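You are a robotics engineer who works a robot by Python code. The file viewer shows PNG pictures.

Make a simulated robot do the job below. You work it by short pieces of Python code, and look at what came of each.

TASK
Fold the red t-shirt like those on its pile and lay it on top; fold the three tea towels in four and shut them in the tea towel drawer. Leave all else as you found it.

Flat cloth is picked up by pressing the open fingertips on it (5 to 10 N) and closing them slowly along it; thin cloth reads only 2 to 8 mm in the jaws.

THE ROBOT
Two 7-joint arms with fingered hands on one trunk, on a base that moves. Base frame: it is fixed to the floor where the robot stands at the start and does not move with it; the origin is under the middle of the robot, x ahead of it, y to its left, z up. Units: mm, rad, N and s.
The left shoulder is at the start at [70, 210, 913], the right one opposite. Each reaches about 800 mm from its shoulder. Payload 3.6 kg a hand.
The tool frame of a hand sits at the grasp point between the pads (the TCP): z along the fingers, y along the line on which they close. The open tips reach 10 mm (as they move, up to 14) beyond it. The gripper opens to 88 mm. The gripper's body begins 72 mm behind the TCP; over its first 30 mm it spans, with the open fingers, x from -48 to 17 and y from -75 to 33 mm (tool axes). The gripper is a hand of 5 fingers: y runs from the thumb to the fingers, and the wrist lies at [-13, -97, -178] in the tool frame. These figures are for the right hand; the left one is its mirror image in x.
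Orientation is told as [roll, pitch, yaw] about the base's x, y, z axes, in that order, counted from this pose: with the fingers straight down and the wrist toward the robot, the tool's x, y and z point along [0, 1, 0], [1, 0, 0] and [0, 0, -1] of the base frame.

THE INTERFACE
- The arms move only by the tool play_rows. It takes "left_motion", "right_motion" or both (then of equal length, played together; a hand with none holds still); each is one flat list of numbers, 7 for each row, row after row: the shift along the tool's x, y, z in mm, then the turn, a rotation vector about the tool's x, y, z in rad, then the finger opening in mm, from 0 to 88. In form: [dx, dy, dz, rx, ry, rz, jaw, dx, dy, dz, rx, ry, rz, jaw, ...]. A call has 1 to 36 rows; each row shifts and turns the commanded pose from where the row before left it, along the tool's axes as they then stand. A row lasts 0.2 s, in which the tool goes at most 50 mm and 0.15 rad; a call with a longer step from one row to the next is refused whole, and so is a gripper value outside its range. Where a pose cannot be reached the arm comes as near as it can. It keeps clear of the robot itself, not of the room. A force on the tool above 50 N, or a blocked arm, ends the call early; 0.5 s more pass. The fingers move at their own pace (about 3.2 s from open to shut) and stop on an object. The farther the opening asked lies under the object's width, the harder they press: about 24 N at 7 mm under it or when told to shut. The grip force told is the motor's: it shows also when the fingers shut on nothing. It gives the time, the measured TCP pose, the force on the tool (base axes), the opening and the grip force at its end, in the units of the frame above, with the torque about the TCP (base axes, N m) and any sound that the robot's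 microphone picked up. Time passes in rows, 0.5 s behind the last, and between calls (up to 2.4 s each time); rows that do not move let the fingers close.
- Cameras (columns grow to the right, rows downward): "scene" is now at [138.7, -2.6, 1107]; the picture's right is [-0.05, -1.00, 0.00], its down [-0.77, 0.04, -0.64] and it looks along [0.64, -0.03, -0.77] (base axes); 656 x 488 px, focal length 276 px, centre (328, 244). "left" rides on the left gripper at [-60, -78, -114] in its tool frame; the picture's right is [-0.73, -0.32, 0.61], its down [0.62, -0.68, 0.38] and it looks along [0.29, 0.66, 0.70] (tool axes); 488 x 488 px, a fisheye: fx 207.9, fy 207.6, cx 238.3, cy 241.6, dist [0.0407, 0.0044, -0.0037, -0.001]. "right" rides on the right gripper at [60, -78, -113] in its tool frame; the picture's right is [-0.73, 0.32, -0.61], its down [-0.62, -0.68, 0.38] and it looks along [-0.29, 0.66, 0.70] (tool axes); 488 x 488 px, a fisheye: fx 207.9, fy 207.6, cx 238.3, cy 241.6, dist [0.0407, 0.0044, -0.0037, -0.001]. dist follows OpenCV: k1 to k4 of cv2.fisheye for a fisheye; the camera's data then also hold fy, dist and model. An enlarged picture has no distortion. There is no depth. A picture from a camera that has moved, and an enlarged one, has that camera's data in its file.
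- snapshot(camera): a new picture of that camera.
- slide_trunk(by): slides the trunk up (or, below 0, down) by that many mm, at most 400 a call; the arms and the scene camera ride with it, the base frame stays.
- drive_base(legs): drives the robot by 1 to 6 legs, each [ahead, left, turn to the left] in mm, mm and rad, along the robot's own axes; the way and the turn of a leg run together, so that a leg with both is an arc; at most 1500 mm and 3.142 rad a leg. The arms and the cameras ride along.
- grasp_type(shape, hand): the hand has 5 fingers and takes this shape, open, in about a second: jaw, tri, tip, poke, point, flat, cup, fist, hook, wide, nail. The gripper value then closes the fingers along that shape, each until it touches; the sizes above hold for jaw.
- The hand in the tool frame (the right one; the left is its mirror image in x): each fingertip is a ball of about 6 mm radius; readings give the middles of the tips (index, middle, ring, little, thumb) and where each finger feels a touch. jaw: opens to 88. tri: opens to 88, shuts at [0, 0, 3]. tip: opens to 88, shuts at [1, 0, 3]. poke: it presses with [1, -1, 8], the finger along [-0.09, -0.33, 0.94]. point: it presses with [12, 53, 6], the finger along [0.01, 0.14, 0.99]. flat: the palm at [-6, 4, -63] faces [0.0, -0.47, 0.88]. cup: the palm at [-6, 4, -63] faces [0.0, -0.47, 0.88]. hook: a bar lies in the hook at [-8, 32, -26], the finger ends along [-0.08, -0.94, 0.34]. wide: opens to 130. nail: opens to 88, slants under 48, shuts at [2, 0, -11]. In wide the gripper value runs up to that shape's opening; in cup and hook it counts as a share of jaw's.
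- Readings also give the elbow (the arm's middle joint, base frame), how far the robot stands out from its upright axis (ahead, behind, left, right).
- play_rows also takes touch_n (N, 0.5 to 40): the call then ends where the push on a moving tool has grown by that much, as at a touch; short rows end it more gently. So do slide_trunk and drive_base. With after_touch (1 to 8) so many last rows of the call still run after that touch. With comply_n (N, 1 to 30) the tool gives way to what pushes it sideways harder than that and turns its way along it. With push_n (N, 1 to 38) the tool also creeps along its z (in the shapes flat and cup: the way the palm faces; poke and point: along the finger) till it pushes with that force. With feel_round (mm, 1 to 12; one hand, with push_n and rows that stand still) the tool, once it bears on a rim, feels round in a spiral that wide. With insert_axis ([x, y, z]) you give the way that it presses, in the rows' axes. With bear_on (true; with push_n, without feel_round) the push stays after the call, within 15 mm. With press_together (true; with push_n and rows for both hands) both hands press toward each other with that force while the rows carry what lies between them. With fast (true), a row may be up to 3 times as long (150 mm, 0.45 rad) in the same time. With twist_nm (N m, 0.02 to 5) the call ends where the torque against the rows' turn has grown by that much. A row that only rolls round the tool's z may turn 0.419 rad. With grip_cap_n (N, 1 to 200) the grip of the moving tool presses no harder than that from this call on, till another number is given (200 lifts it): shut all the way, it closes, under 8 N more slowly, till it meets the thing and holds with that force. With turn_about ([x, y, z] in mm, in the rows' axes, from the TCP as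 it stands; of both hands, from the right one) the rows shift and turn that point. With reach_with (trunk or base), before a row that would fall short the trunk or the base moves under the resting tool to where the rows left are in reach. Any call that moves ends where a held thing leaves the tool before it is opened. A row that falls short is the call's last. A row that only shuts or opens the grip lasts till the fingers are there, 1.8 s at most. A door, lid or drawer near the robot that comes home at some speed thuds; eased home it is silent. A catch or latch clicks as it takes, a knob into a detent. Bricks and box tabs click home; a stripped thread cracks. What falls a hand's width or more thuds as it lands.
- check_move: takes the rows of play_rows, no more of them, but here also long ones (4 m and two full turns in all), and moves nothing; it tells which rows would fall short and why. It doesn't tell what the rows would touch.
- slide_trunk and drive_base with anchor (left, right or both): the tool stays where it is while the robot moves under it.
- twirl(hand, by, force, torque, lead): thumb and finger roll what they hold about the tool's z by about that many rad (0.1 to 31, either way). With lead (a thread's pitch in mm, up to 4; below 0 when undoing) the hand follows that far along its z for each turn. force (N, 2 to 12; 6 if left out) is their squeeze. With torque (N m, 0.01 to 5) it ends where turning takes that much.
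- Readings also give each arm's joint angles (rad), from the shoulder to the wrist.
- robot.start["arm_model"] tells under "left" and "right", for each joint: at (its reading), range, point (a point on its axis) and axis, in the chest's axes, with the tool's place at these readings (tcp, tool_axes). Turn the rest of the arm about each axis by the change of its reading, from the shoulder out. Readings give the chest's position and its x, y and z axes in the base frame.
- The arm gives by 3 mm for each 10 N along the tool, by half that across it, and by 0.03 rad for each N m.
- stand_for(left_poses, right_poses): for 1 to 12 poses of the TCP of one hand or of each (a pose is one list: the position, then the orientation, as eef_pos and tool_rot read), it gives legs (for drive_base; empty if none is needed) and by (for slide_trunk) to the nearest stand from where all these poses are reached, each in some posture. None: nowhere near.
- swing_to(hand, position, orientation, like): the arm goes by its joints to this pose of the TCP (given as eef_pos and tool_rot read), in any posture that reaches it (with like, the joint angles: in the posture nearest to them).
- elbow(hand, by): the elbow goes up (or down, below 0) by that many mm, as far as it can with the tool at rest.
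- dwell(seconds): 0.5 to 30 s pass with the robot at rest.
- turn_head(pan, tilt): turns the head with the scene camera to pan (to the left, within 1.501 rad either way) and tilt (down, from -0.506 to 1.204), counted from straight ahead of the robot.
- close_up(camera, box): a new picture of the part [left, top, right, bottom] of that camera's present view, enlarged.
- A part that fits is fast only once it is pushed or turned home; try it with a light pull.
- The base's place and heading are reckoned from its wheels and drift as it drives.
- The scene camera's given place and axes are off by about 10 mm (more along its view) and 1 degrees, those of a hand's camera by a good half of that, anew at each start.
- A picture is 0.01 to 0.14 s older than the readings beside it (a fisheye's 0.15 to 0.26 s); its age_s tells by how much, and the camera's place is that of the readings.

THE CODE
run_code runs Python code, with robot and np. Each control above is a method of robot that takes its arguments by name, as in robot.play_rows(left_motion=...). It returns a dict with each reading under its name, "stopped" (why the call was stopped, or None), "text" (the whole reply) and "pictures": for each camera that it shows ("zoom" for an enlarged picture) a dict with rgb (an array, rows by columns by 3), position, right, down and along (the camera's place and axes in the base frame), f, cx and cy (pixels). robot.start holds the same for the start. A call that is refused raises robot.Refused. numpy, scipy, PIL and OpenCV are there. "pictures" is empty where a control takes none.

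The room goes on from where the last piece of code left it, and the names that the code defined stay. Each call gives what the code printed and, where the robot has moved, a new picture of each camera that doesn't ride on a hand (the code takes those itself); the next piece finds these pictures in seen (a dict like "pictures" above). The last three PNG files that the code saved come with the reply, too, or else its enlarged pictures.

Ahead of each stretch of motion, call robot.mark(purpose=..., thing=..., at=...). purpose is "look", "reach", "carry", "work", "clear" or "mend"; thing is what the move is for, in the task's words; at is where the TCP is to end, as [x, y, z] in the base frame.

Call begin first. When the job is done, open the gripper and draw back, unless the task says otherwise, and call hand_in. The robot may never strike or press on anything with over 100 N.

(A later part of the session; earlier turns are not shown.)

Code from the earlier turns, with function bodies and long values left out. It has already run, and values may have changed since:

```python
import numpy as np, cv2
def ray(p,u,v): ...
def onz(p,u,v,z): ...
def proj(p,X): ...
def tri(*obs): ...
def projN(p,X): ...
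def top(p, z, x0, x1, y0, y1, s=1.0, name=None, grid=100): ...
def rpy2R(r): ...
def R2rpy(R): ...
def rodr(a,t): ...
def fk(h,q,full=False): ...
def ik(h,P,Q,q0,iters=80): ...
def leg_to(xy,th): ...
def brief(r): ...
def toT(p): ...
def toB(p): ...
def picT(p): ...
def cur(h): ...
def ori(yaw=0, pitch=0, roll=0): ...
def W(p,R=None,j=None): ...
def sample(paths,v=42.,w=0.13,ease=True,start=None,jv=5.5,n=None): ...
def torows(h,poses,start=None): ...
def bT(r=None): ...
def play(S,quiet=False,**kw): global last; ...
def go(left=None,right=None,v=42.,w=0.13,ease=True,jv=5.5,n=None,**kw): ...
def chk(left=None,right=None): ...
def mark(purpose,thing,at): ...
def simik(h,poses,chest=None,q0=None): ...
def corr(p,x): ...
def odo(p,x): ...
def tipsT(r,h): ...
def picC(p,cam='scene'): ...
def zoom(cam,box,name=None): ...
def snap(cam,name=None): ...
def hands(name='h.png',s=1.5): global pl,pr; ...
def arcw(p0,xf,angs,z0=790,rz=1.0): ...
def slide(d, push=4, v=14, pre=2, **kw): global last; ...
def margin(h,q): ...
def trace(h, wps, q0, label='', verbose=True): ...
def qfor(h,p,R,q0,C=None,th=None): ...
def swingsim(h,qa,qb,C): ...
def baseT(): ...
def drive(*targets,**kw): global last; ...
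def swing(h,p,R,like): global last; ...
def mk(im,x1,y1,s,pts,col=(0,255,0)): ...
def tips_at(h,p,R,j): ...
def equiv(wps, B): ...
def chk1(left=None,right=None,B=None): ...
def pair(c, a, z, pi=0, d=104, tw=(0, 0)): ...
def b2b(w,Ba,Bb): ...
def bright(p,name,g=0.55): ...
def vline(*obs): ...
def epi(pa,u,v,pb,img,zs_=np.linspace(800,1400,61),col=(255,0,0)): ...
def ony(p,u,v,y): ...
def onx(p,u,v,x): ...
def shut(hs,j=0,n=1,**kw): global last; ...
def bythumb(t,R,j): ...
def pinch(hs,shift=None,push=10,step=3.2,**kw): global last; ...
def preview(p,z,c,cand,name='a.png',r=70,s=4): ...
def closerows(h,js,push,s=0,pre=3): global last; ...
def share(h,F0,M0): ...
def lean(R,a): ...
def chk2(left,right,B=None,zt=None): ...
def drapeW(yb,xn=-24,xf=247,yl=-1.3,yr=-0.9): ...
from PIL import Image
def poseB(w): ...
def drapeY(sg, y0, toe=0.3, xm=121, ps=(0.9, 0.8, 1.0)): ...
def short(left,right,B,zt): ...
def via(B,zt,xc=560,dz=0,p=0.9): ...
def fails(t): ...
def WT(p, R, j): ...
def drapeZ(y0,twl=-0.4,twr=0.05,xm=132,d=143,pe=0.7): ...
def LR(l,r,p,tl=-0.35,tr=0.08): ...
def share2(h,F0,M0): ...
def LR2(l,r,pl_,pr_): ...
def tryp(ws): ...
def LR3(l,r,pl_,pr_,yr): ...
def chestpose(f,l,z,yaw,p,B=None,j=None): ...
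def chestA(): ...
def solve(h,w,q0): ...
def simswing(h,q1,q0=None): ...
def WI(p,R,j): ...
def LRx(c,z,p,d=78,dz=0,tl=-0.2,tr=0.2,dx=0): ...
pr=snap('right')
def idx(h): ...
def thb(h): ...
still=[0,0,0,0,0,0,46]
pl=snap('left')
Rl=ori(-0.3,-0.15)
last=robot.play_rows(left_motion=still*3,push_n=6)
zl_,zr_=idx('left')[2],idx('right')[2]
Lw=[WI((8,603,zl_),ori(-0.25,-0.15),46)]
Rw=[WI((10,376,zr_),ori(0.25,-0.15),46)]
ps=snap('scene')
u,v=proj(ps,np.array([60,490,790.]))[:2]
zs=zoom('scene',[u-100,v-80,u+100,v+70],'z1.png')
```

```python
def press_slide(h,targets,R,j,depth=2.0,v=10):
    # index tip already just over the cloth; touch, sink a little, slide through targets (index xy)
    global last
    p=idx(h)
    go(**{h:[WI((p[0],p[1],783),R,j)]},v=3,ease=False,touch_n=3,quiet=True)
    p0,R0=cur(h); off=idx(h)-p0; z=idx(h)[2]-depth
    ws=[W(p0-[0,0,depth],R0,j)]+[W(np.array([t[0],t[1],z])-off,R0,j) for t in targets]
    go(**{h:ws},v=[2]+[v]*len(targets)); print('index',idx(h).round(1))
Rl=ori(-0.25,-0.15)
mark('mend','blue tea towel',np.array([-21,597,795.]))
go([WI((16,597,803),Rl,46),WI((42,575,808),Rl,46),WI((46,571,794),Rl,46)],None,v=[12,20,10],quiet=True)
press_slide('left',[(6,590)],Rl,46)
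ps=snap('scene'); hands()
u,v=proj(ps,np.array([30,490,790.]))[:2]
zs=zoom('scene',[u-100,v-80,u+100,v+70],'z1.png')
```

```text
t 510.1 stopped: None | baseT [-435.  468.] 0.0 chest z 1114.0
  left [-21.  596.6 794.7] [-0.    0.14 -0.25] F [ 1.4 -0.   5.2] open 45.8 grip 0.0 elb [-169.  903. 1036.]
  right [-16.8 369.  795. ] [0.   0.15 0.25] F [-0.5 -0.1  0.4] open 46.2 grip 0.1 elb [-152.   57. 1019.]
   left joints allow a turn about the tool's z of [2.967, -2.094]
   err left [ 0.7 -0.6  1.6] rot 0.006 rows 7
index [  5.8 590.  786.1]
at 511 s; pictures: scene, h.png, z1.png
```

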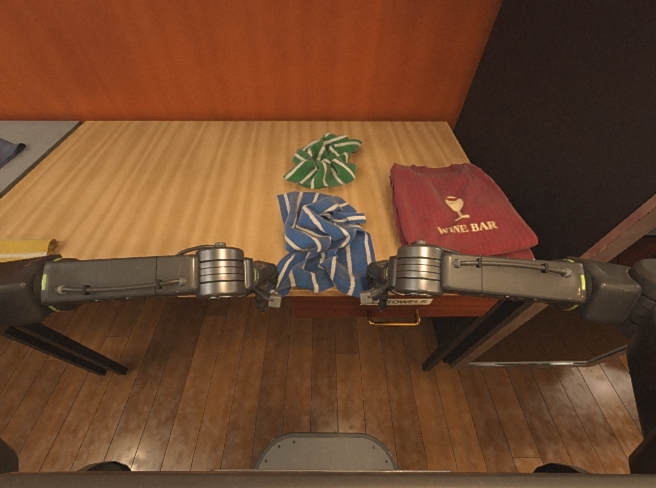

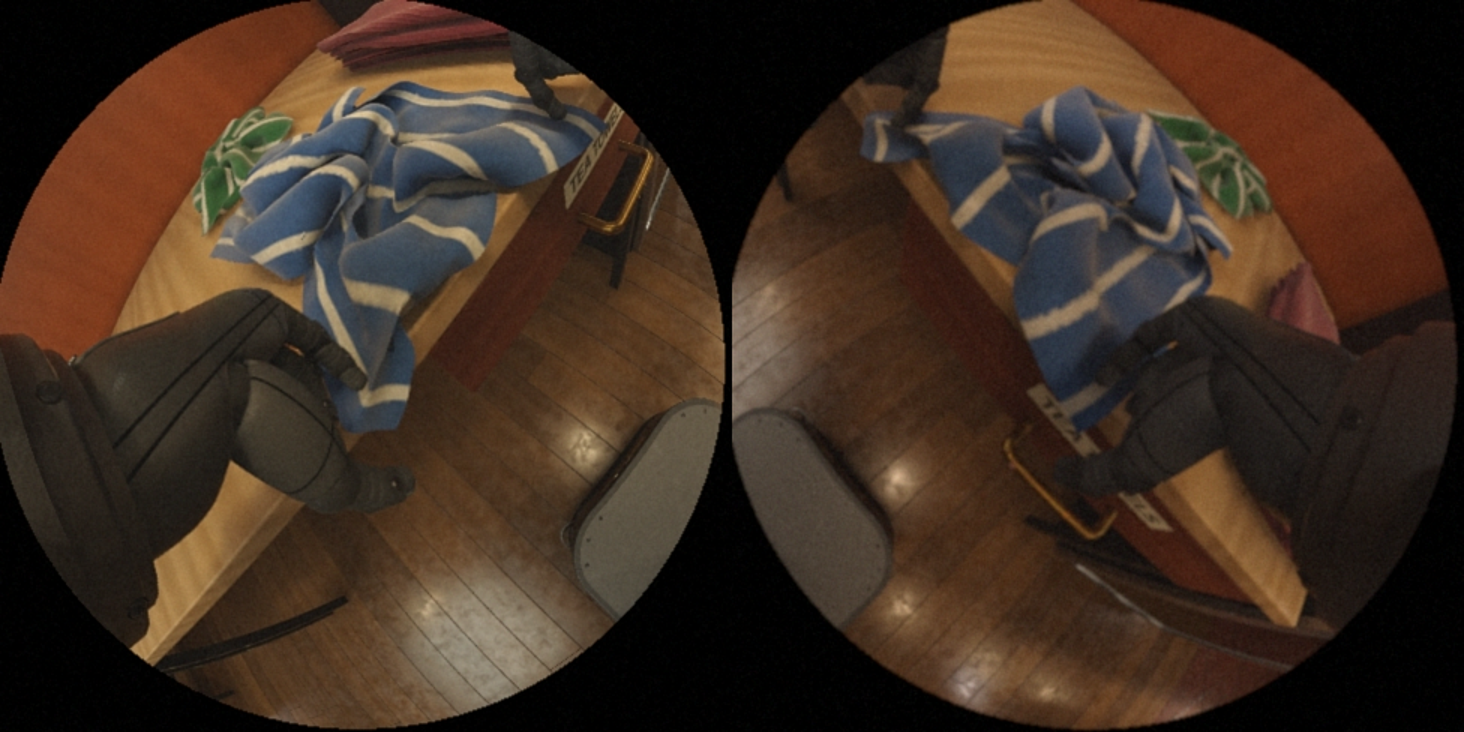

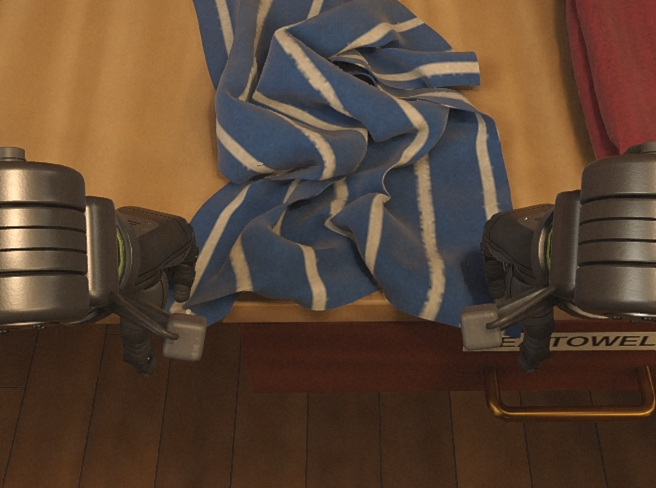

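```python
Rl=ori(-0.2,1.25);Rr=ori(0.2,1.25)
Lw=[WI((4,590,798),ori(-0.25,0.0),46),WI((-16,590,803),ori(-0.22,0.7),48),WT((-32,590,742),Rl,52)]
Rw=[WI((8,374,798),ori(0.25,0.0),46),WI((-10,373,803),ori(0.22,0.7),48),WT((-26,372,742),Rr,52)]
t=chk1(Lw,Rw); print(t)
if not fails(t):
    mark('reach','blue tea towel',Lw[-1][0])
    go(Lw,Rw,v=20,w=0.14)
    pl=snap('left');pr=snap('right');ps=snap('scene')
    u,v=proj(pl,np.array([-15,585,770.]))[:2]; zl=zoom('left',[u-60,v-60,u+60,v+60],'z2.png')
    u,v=proj(pr,np.array([-10,378,770.]))[:2]; zr=zoom('right',[u-60,v-60,u+60,v+60],'z3.png')
    u,v=proj(ps,np.array([0,485,790.]))[:2]
    zs=zoom('scene',[u-70,v-55,u+70,v+50],'z1.png')
```

```text
every row is in reach
t 514.1 stopped: None | baseT [-435.  468.] 0.0 chest z 1114.1
  left [-24.8 588.7 771.1] [ 0.   -1.24 -0.21] F [ 0.5 -2.9 -4.5] open 51.1 grip 0.2 elb [-288.  879.  893.]
  right [-18.  374.  773.2] [-0.   -1.25  0.21] F [ 1.2 -2.2  1.5] open 52.8 grip 0.0 elb [-291.   77.  876.]
   left joints allow a turn about the tool's z of [1.571, -2.967]
   right joints allow a turn about the tool's z of [2.967, -3.665]
   err left [-0.8  0.3 -1.9] rot 0.01 rows 12
   err right [0.  0.4 0.2] rot 0.003 rows 12
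at 514 s; pictures: scene, z2.png, z3.png, z1.png
```

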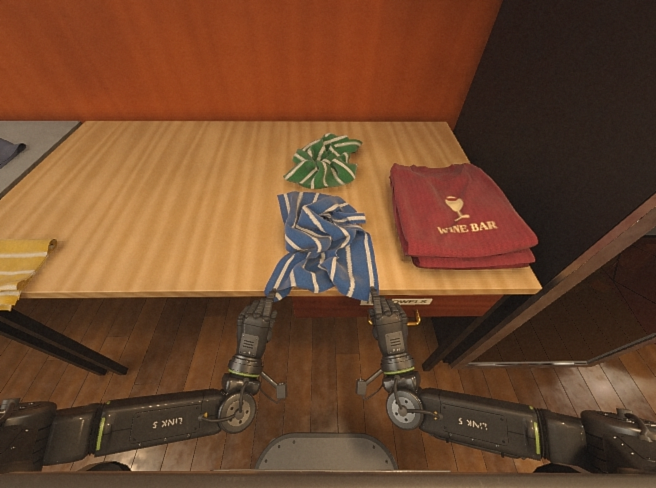

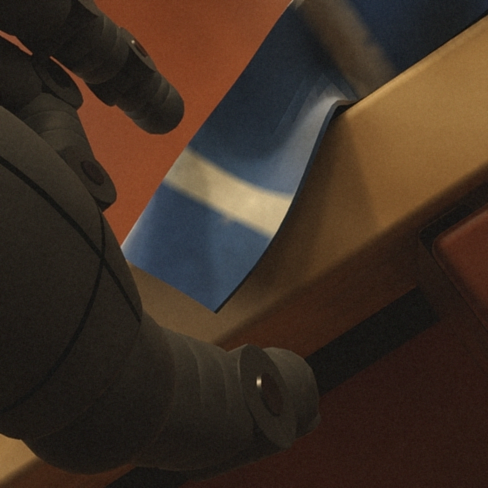

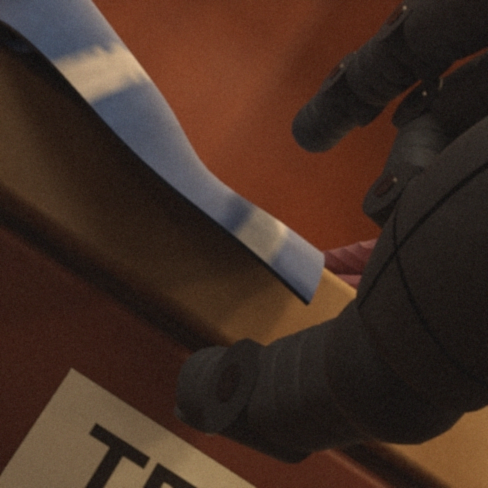

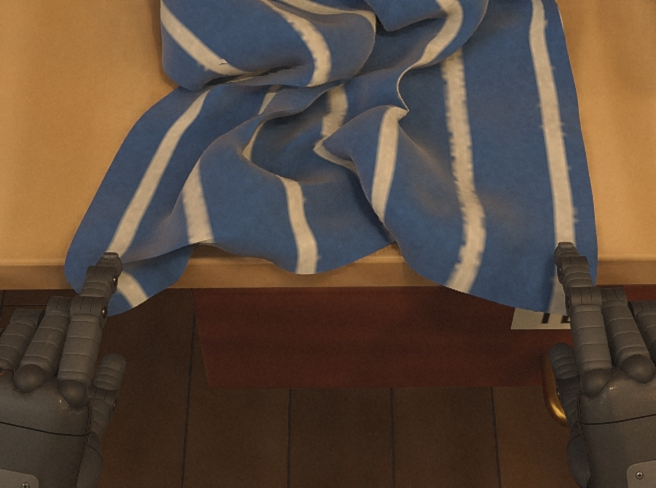

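```python
print(tri((zs,140,300),(zl,279,222)),tri((zs,108,315),(zl,216,312)),tri((zs,113,268),(zl,178,168)))
print(tri((zs,562,315),(zr,262,259)),tri((zs,458,288),(zr,88,98)))
print('edge',ony(zl,400,78,520).round(0),onz(zl,400,78,780).round(0),onz(zs,30,262,780).round(0),onz(zs,630,258,780).round(0))
```

```text
(array([-11.2, 577.2, 766.1]), [0.5, 0.5]) (array([-15.5, 594.7, 757.9]), [2.0, 2.0]) (array([ -6.6, 588.6, 788.3]), [1.4, 1.4])
(array([-16.1, 374.6, 765.1]), [0.0, 0.0]) (array([ -6.9, 422.2, 774.1]), [2.4, 2.4])
edge [150. 520. 814.] [  5. 540. 780.] [  1. 629. 780.] [  7. 342. 780.]
at 514 s; pictures: none, as the robot has not moved
```

```python
Lw=[WT((-5,591,738),Rl,52),WT((-10,591,752),Rl,48),WT((-17,590,772),Rl,36),WT((-13,589,790),Rl,22),WT((-5,588,792),Rl,12),WT((-4,588,791),Rl,0)]
Rw=[WT((-8,375,742),Rr,52),WT((-6,375,756),Rr,48),WT((-7,375,774),Rr,36),WT((-4,375,790),Rr,22),WT((3,376,792),Rr,12),WT((4,376,791),Rr,0)]
t=chk1(Lw,Rw); print(t)
if not fails(t):
    mark('reach','blue tea towel',Lw[-1][0])
    go(Lw,Rw,v=[14,10,10,10,6,6],ease=False,quiet=True); shut(['left','right'])
    print(last['left_fingertips'],last['right_fingertips'])
    pl=snap('left');pr=snap('right');ps=snap('scene')
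    u,v=proj(pl,cur('left')[0])[:2]; zl=zoom('left',[u-60,v-60,u+60,v+60],'z2.png')
    u,v=proj(pr,cur('right')[0])[:2]; zr=zoom('right',[u-60,v-60,u+60,v+60],'z3.png')
    u,v=proj(ps,np.array([0,485,790.]))[:2]
    zs=zoom('scene',[u-70,v-55,u+70,v+50],'z1.png')
```

```text
every row is in reach
t 518.2 stopped: None | baseT [-435.  468.] 0.0 chest z 1114.2
  left [ -3.5 588.3 797.3] [ 0.01 -1.25 -0.2 ] F [ 0.3 -3.3 -5.2] open 0.0 grip 23.8 elb [-310.  879.  887.]
  right [  4.6 375.7 797.4] [-0.   -1.25  0.21] F [ 0.9 -2.2  1.6] open 0.0 grip 23.6 elb [-297.   75.  876.]
   left_mean force [-0.24, -3.36, -4.88]
   right_mean force [0.53, -2.05, 1.66]
   left joints allow a turn about the tool's z of [1.396, -2.618]
   right joints allow a turn about the tool's z of [2.443, -1.396]
[[-1.3, 4.7, 3.4], [7.4, -2.6, -46.8], [20.6, -5.7, -51.5], [29.9, -6.8, -57.2], [-0.1, -6.0, 3.6]] [[0.4, 3.2, 4.3], [-6.9, -2.8, -44.9], [-20.5, -6.3, -50.4], [-30.1, -6.4, -56.7], [0.0, -4.7, 2.8]]
at 518 s; pictures: scene, z2.png, z3.png, z1.png
```

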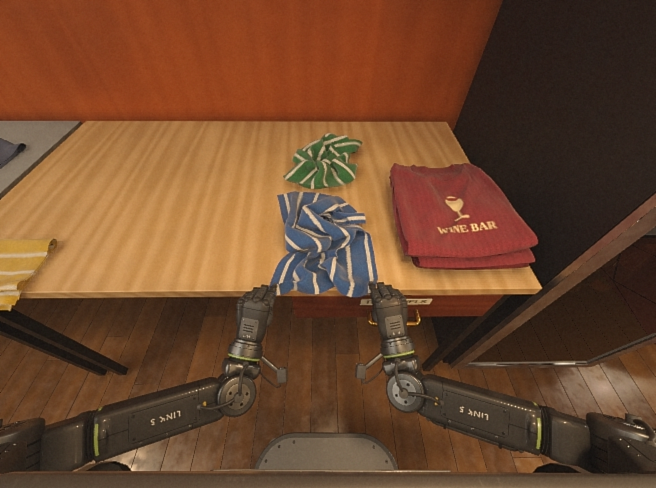

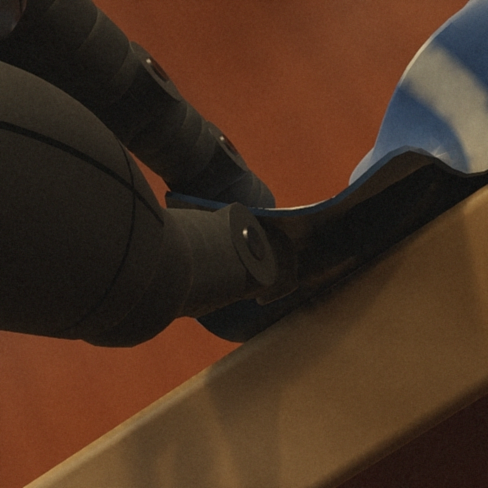

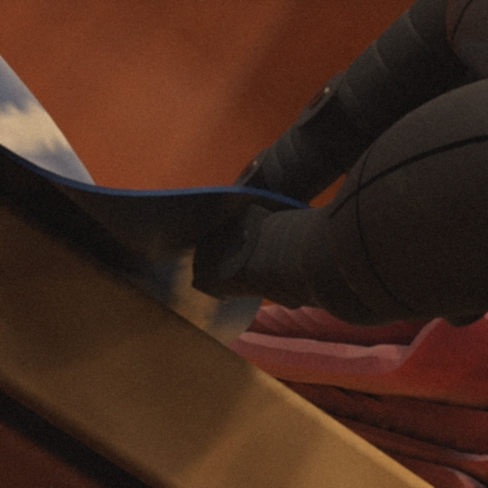

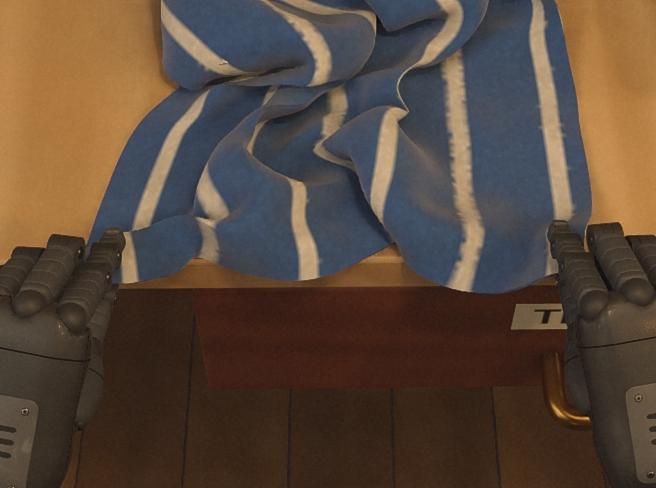

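```python
ws=[LRx((8,482),835,1.2,d=108),LRx((118,482),1040,1.05,d=125),LRx((125,482),1305,1.0,d=138)]
f=tryp(ws); print(f)
if not f:
    mark('work','blue tea towel',ws[-1][0][0])
    go([w[0] for w in ws],[w[1] for w in ws],v=[22,40,40])
    if not last['stopped']: last=robot.turn_head(pan=0,tilt=0.45)
    ps=snap('scene'); Image.fromarray(ps['rgb']).resize((1312,976),Image.LANCZOS).save('s.png'); hands()
```

```text
[]
t 522.1 stopped: None | baseT [-435.  468.] 0.0 chest z 1113.7
  left [ 124.7  621.6 1304.8] [-0.   -1.   -0.19] F [ 0.7 -3.  -4.1] open 0.0 grip 23.7 elb [-141.  889. 1134.]
  right [ 124.6  341.9 1304.9] [ 0.01 -1.    0.19] F [ 1.4 -1.1  0.9] open 0.0 grip 23.8 elb [-122.   69. 1136.]
   left joints allow a turn about the tool's z of [2.793, -0.349]
   right joints allow a turn about the tool's z of [0.175, -2.793]
   err left [-0.3  1.6 -0.2] rot 0.006 rows 16
   err right [-0.4 -2.1 -0.1] rot 0.008 rows 16
at 524 s; pictures: scene, s.png, h.png
```

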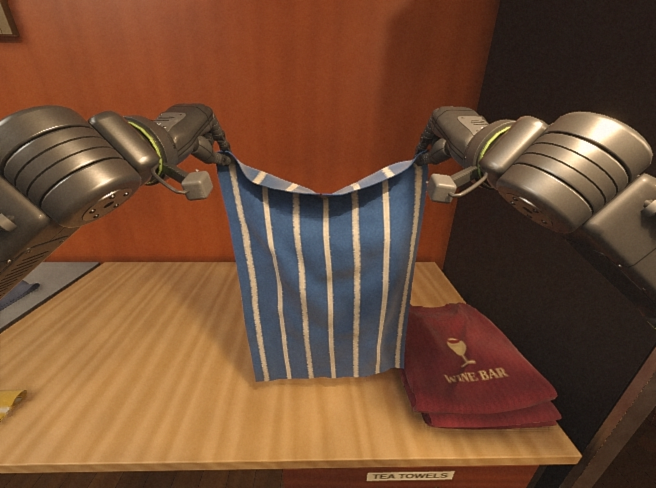

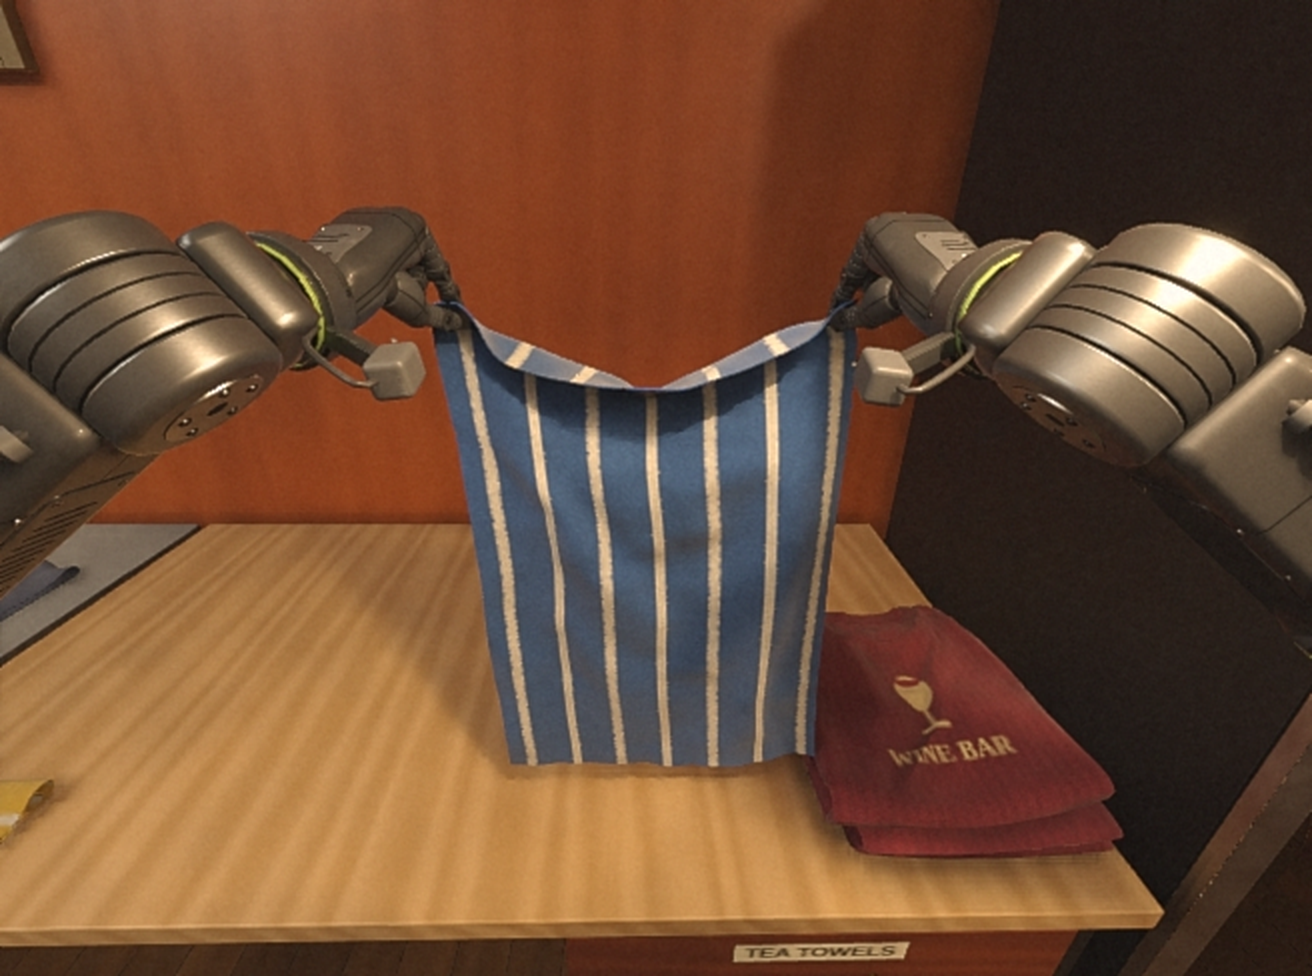

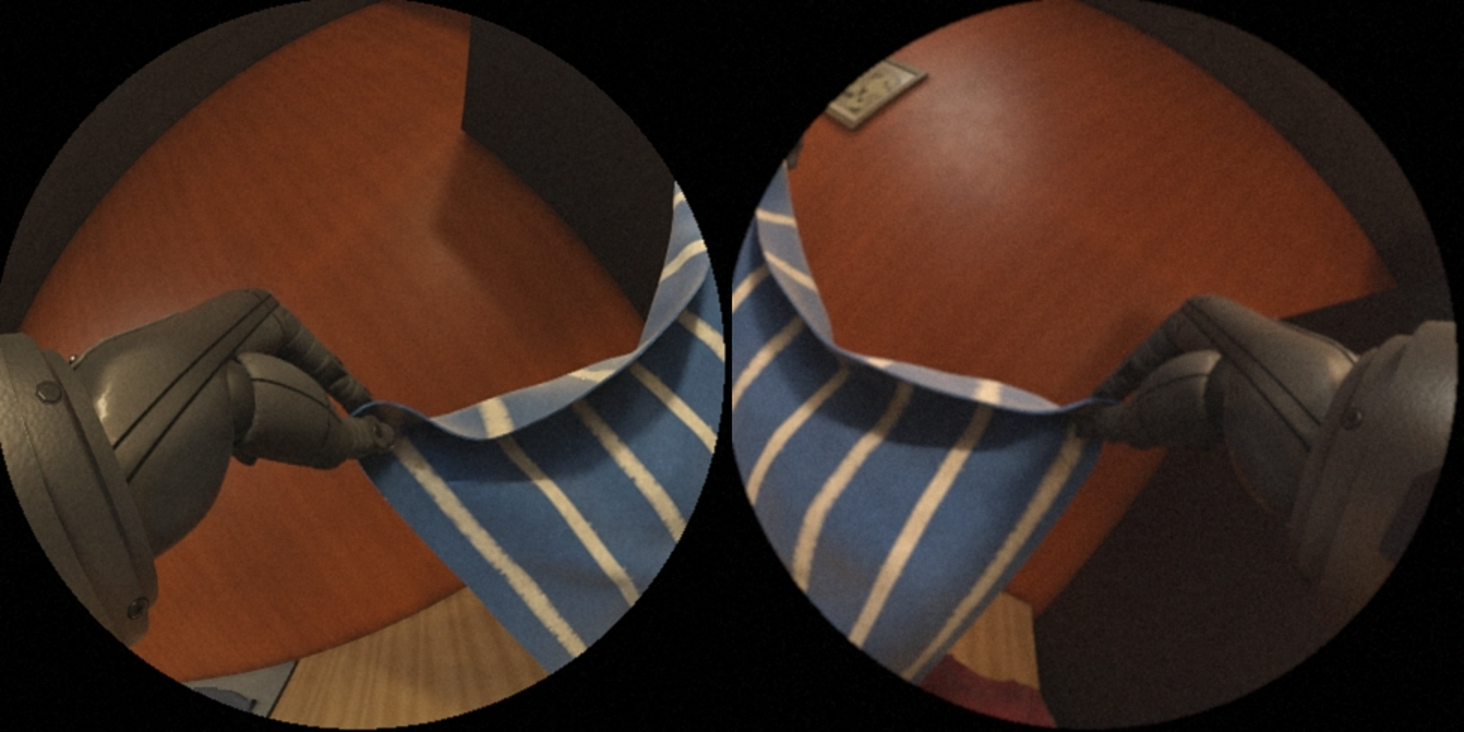

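```python
ps=snap('scene')
for x in (130,145,160): print(x,[onx(ps,u/2,v/2,x).round(0) for u,v in ((512,764),(815,754),(531,764),(800,752),(467,345),(833,345))])
mark('carry','blue tea towel',np.array([-330,950,1305.]))
drive((-245,385,1.48))
last=robot.turn_head(pan=-0.5,tilt=0.6)
ps=snap('scene'); Image.fromarray(ps['rgb']).resize((1312,976),Image.LANCZOS).save('s.png')
top(ps,780,-200,600,500,1400,1.0,'t.png');
```

```text
130 [array([130., 627., 828.]), array([130., 298., 849.]), array([130., 606., 829.]), array([130., 315., 852.]), array([ 130.,  615., 1280.]), array([ 130.,  342., 1283.])]
145 [array([145., 633., 809.]), array([145., 292., 831.]), array([145., 611., 810.]), array([145., 309., 834.]), array([ 145.,  620., 1278.]), array([ 145.,  338., 1281.])]
160 [array([160., 638., 790.]), array([160., 286., 812.]), array([160., 616., 790.]), array([160., 303., 815.]), array([ 160.,  625., 1275.]), array([ 160.,  333., 1278.])]
t 529.6 stopped: None | baseT [-245.  386.] 1.444 chest z 1113.8
  left [-320.4  959.8 1304.8] [-0.   -1.    1.25] F [ 2.9  0.2 -4.2] open 0.0 grip 24.1 elb [-621.  732. 1134.]
  right [ -43.2  922.2 1304.6] [ 0.01 -1.    1.62] F [1.8 0.8 1.3] open 0.0 grip 24.1 elb [ 195.  640. 1136.]
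at 531 s; pictures: scene, s.png, t.png
```

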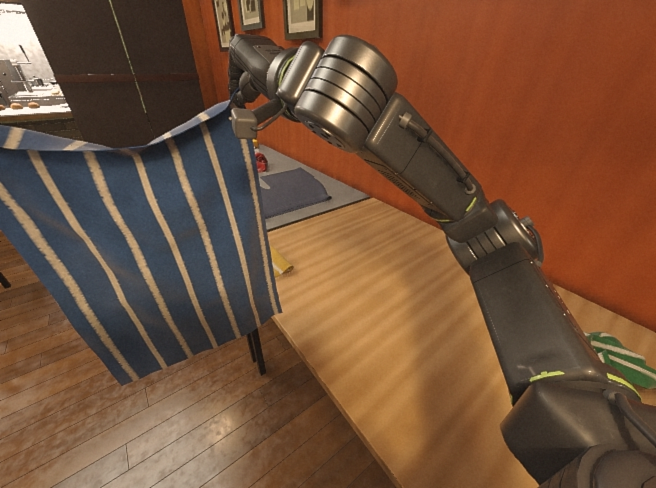

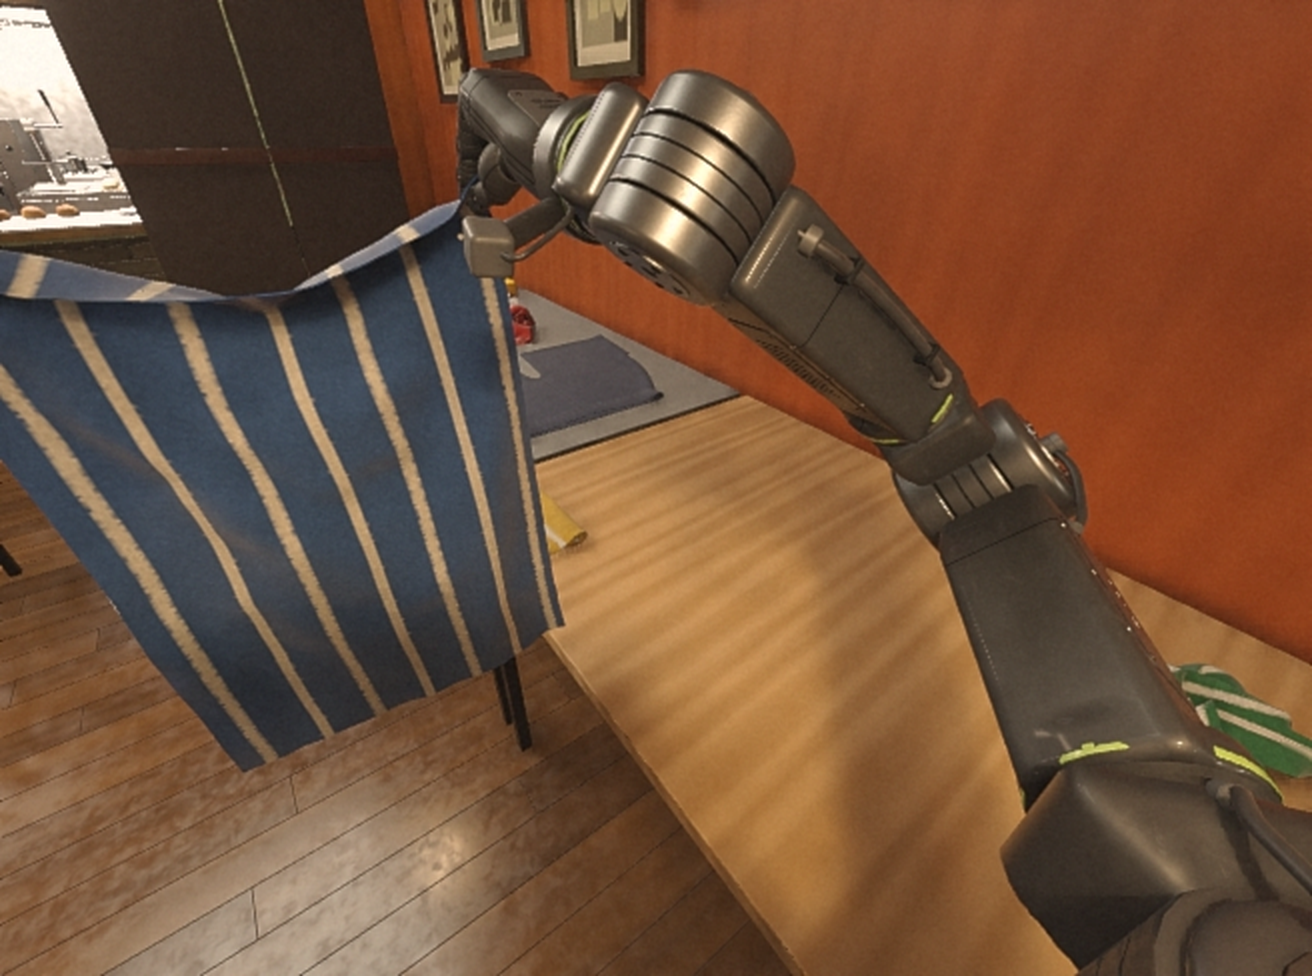

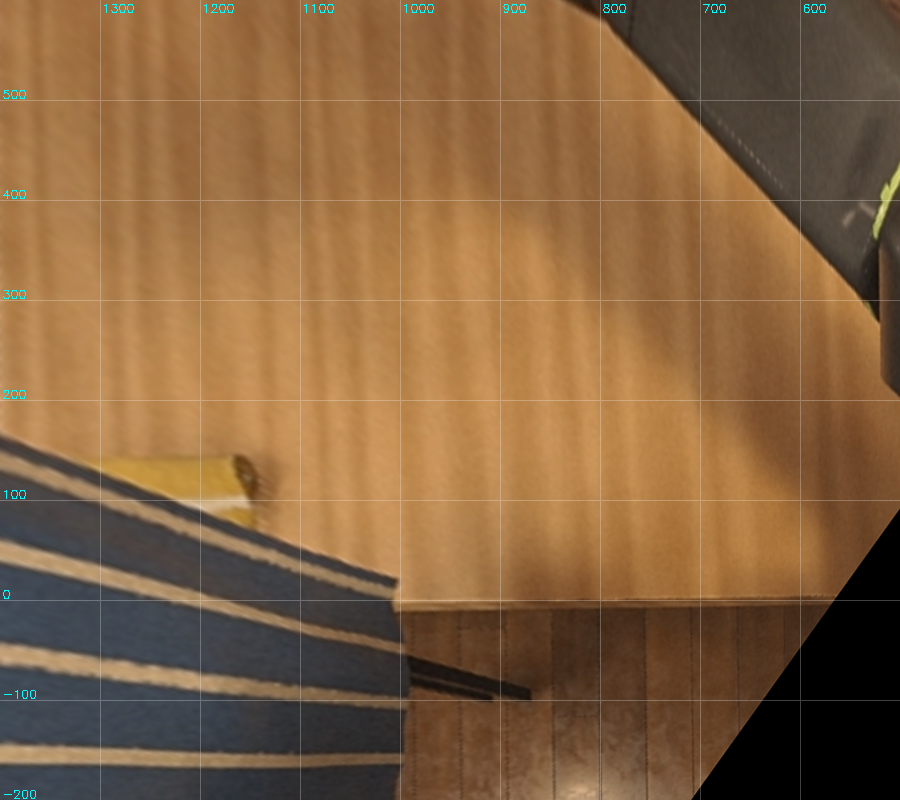

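```python
a=np.pi/2
def LRy(y,z,p,xl=-7,sep=294,dz=10,dy=0,tl=-0.36,tr=0.05,pr_=None):
    return W((xl,y+dy/2,z+dz/2),ori(a+tl,p)),W((xl+sep,y-dy/2,z-dz/2),ori(a+tr,p if pr_ is None else pr_))
y0=848
w0=LRy(y0-22,1292,1.0)
ws=[LRy(y0+28,1248,1.0),LRy(y0+140,1140,0.9),LRy(y0+240,1012,0.8,pr_=0.85)]
nx=[LRy(y0+150,935,0.8),LRy(y0+55,808,0.9,dz=0),LRy(y0-10,808,0.9,dz=0)]
f=tryp([w0]+ws+nx); print(f)
if not f:
    mark('carry','blue tea towel',w0[0][0])
    go([w0[0]],[w0[1]],v=36)
    ps=snap('scene'); Image.fromarray(ps['rgb']).resize((1312,976),Image.LANCZOS).save('s.png'); hands()
```

```text
[]
t 534.8 stopped: None | baseT [-245.  386.] 1.442 chest z 1113.2
  left [  -7.2  826.6 1296.8] [ 0.01 -1.    1.2 ] F [ 2.3 -0.2 -4.2] open 0.0 grip 24.1 elb [-382.  665. 1353.]
  right [ 286.4  825.2 1287.2] [-0.01 -1.    1.62] F [1.3 0.5 0.9] open 0.0 grip 23.7 elb [ 278.  381. 1139.]
   left joints allow a turn about the tool's z of [1.047, -0.524]
   right joints allow a turn about the tool's z of [0.0, -1.047]
   err left [-0.2  0.6 -0.2] rot 0.006 rows 11
   err right [-0.6 -0.8  0.2] rot 0.005 rows 11
at 536 s; pictures: scene, s.png, h.png
```

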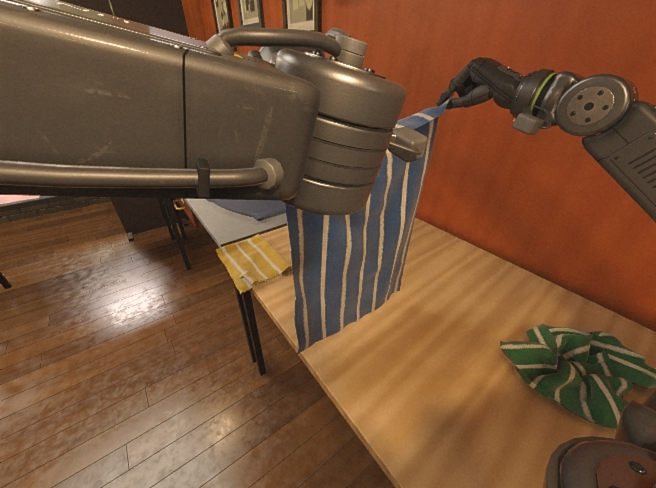

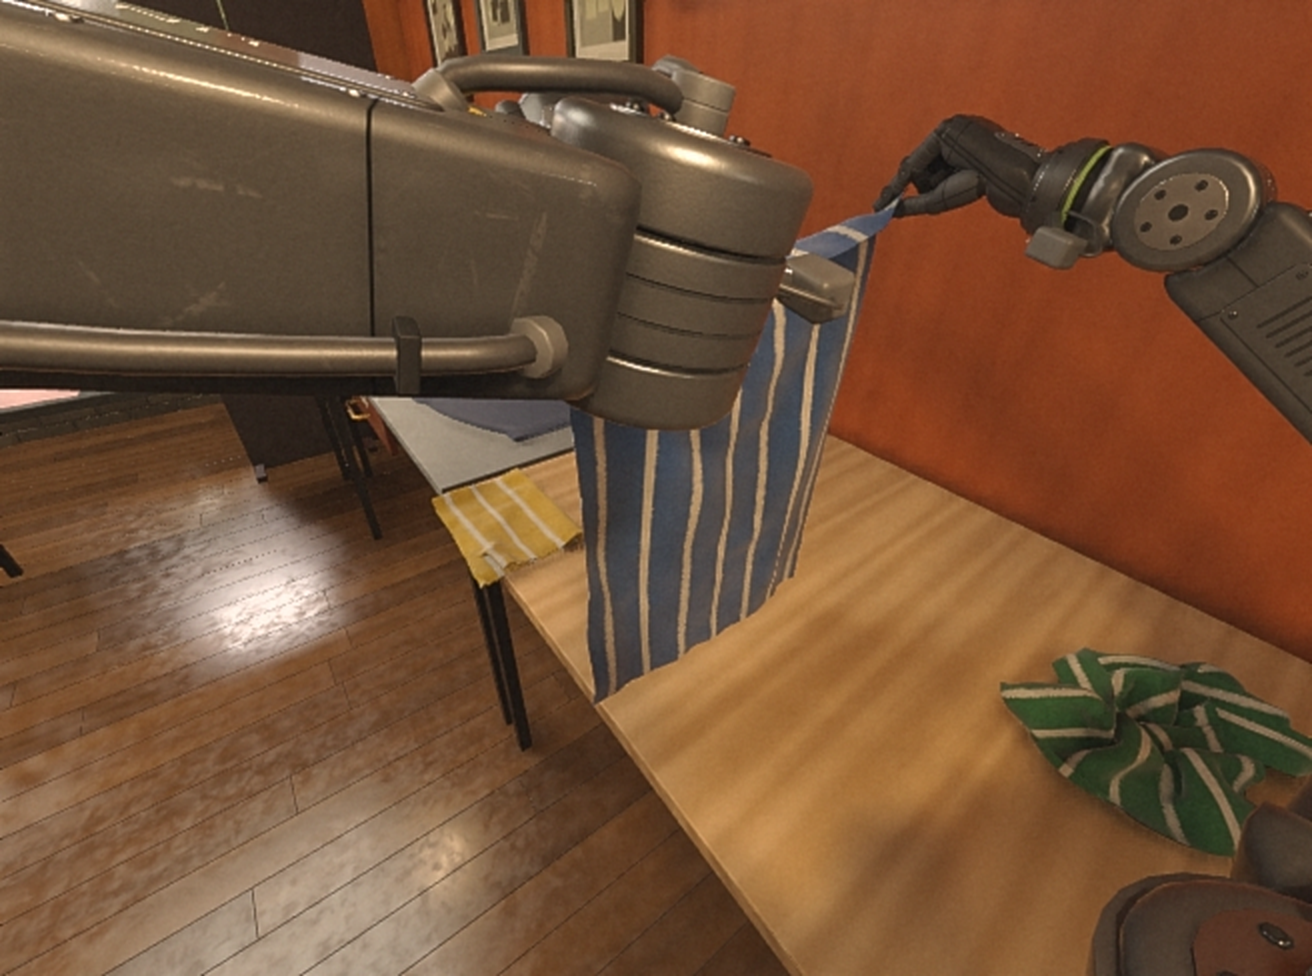

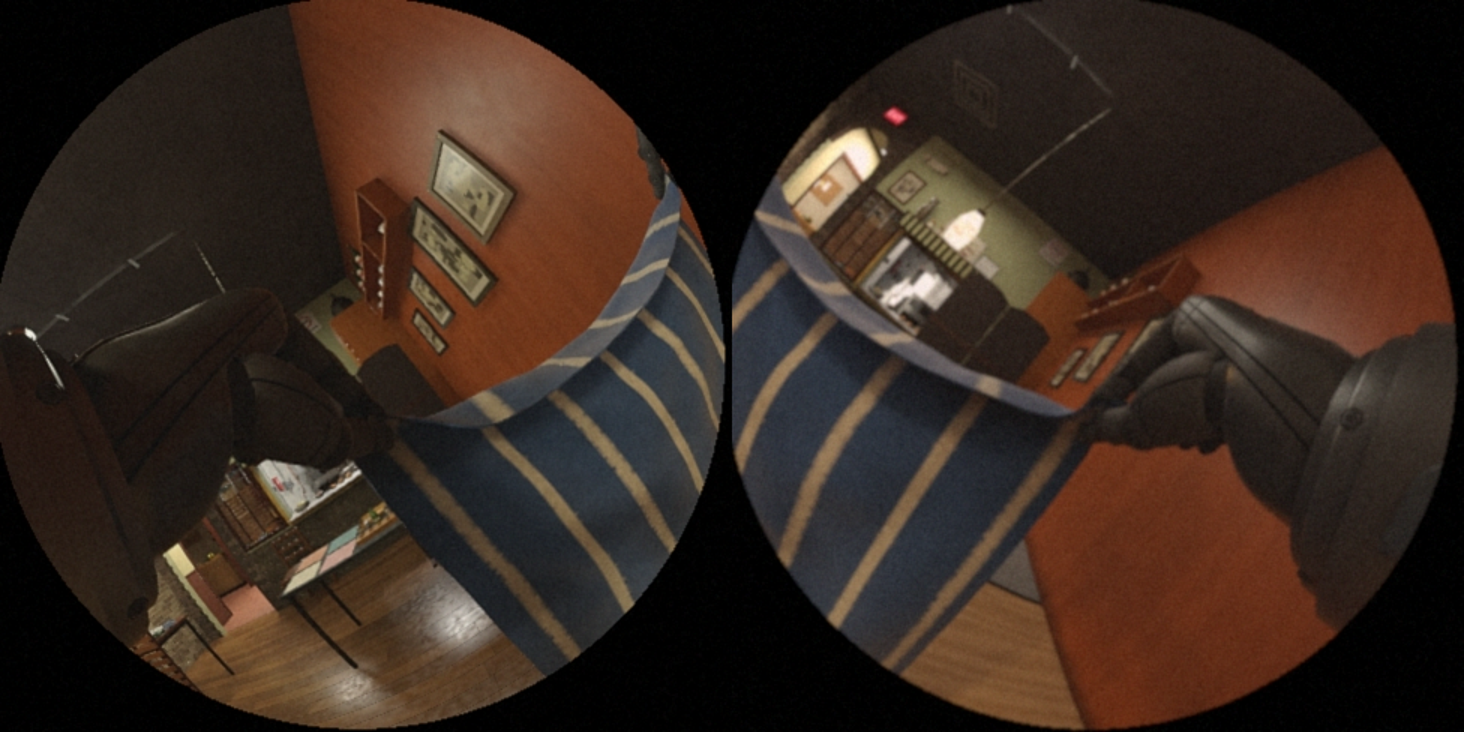

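```python
w0=LRy(y0-22,1292,1.0,xl=-10,sep=304)
go([w0[0]],[w0[1]],v=3)
ps=snap('scene'); hands(); zs=zoom('scene',[280,190,450,365],'z1.png')
for y in (835,850): print(y,[ony(ps,u/2,v/2,y).round(0) for u,v in ((597,704),(610,693),(600,420),(793,577),(855,300))])
```

```text
t 538.3 stopped: None | baseT [-245.  386.] 1.442 chest z 1113.6
  left [  -9.4  826.  1296.8] [-0.   -1.    1.21] F [ 3.   0.3 -4.4] open 0.0 grip 24.1 elb [-384.  655. 1362.]
  right [ 294.   825.8 1286.2] [ 0.01 -1.    1.62] F [1.6 0.9 1.1] open 0.0 grip 23.7 elb [ 279.  384. 1138.]
   left joints allow a turn about the tool's z of [1.047, -0.524]
   right joints allow a turn about the tool's z of [0.0, -1.047]
   err left [ 0.6  0.  -0.2] rot 0.003 rows 4
   err right [-0.  -0.2 -0.8] rot 0.006 rows 4
835 [array([-21., 835., 836.]), array([ -5., 835., 842.]), array([   1.,  835., 1161.]), array([273., 835., 859.]), array([ 285.,  835., 1206.])]
850 [array([-14., 850., 813.]), array([  3., 850., 818.]), array([   9.,  850., 1153.]), array([294., 850., 836.]), array([ 306.,  850., 1200.])]
at 538 s; pictures: scene, h.png, z1.png
```

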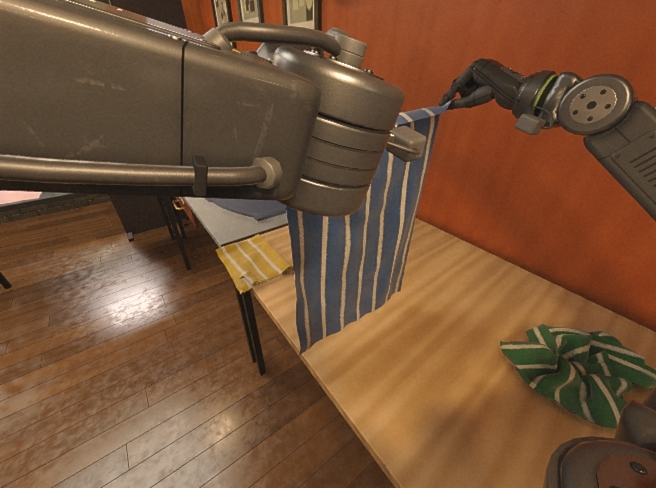

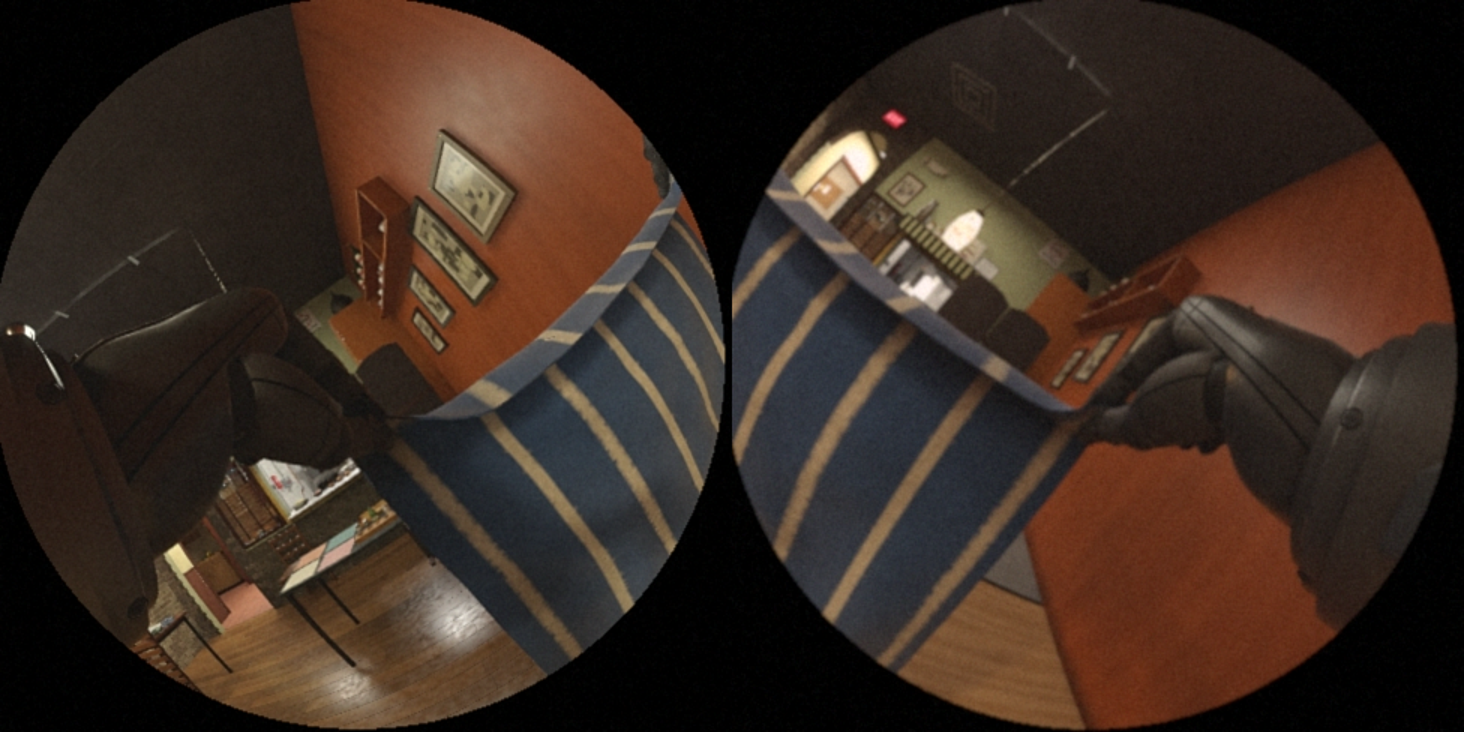

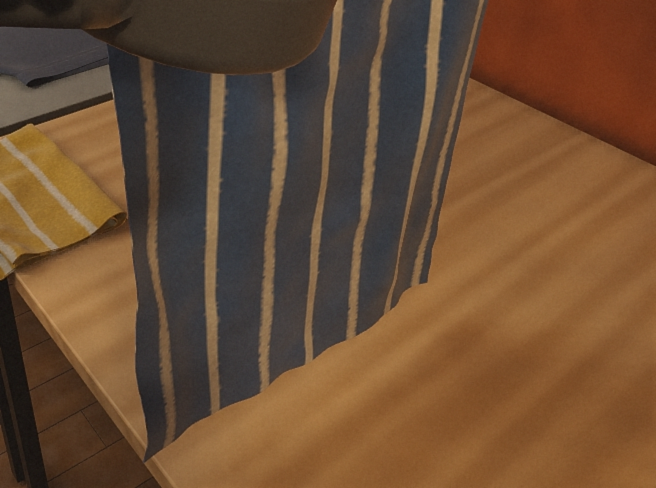

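```python
k=dict(xl=-11,sep=304)
ws=[LRy(y0+28,1246,1.0,**k),LRy(y0+140,1138,0.9,**k),LRy(y0+240,1010,0.8,pr_=0.85,**k)]
f=tryp(ws); print(f)
if not f:
    mark('work','blue tea towel',ws[-1][0][0])
    go([w[0] for w in ws],[w[1] for w in ws],v=[26,32,30])
    ps=snap('scene')
    u,v=proj(ps,np.array([135,980,800.]))[:2]
    zs=zoom('scene',[u-105,v-85,u+105,v+72],'z1.png')
    top(zs,782,-100,400,750,1250,1.6,'t.png',50);
```

```text
[]
t 542.3 stopped: None | baseT [-245.  386.] 1.442 chest z 1112.3
  left [ -11.5 1087.6 1014.4] [ 0.   -0.8   1.21] F [ 2.2  0.  -3. ] open 0.0 grip 23.9 elb [-355.  776. 1097.]
  right [ 293.8 1089.2 1005.3] [ 0.   -0.85  1.62] F [1.1 1.  1.4] open 0.0 grip 23.7 elb [ 196.  622. 1027.]
   left joints allow a turn about the tool's z of [1.396, -0.698]
   right joints allow a turn about the tool's z of [0.0, -0.175]
   err left [-0.5 -0.4 -0.6] rot 0.003 rows 14
   err right [0.8 1.2 0.3] rot 0.004 rows 14
at 542 s; pictures: scene, z1.png, t.png
```

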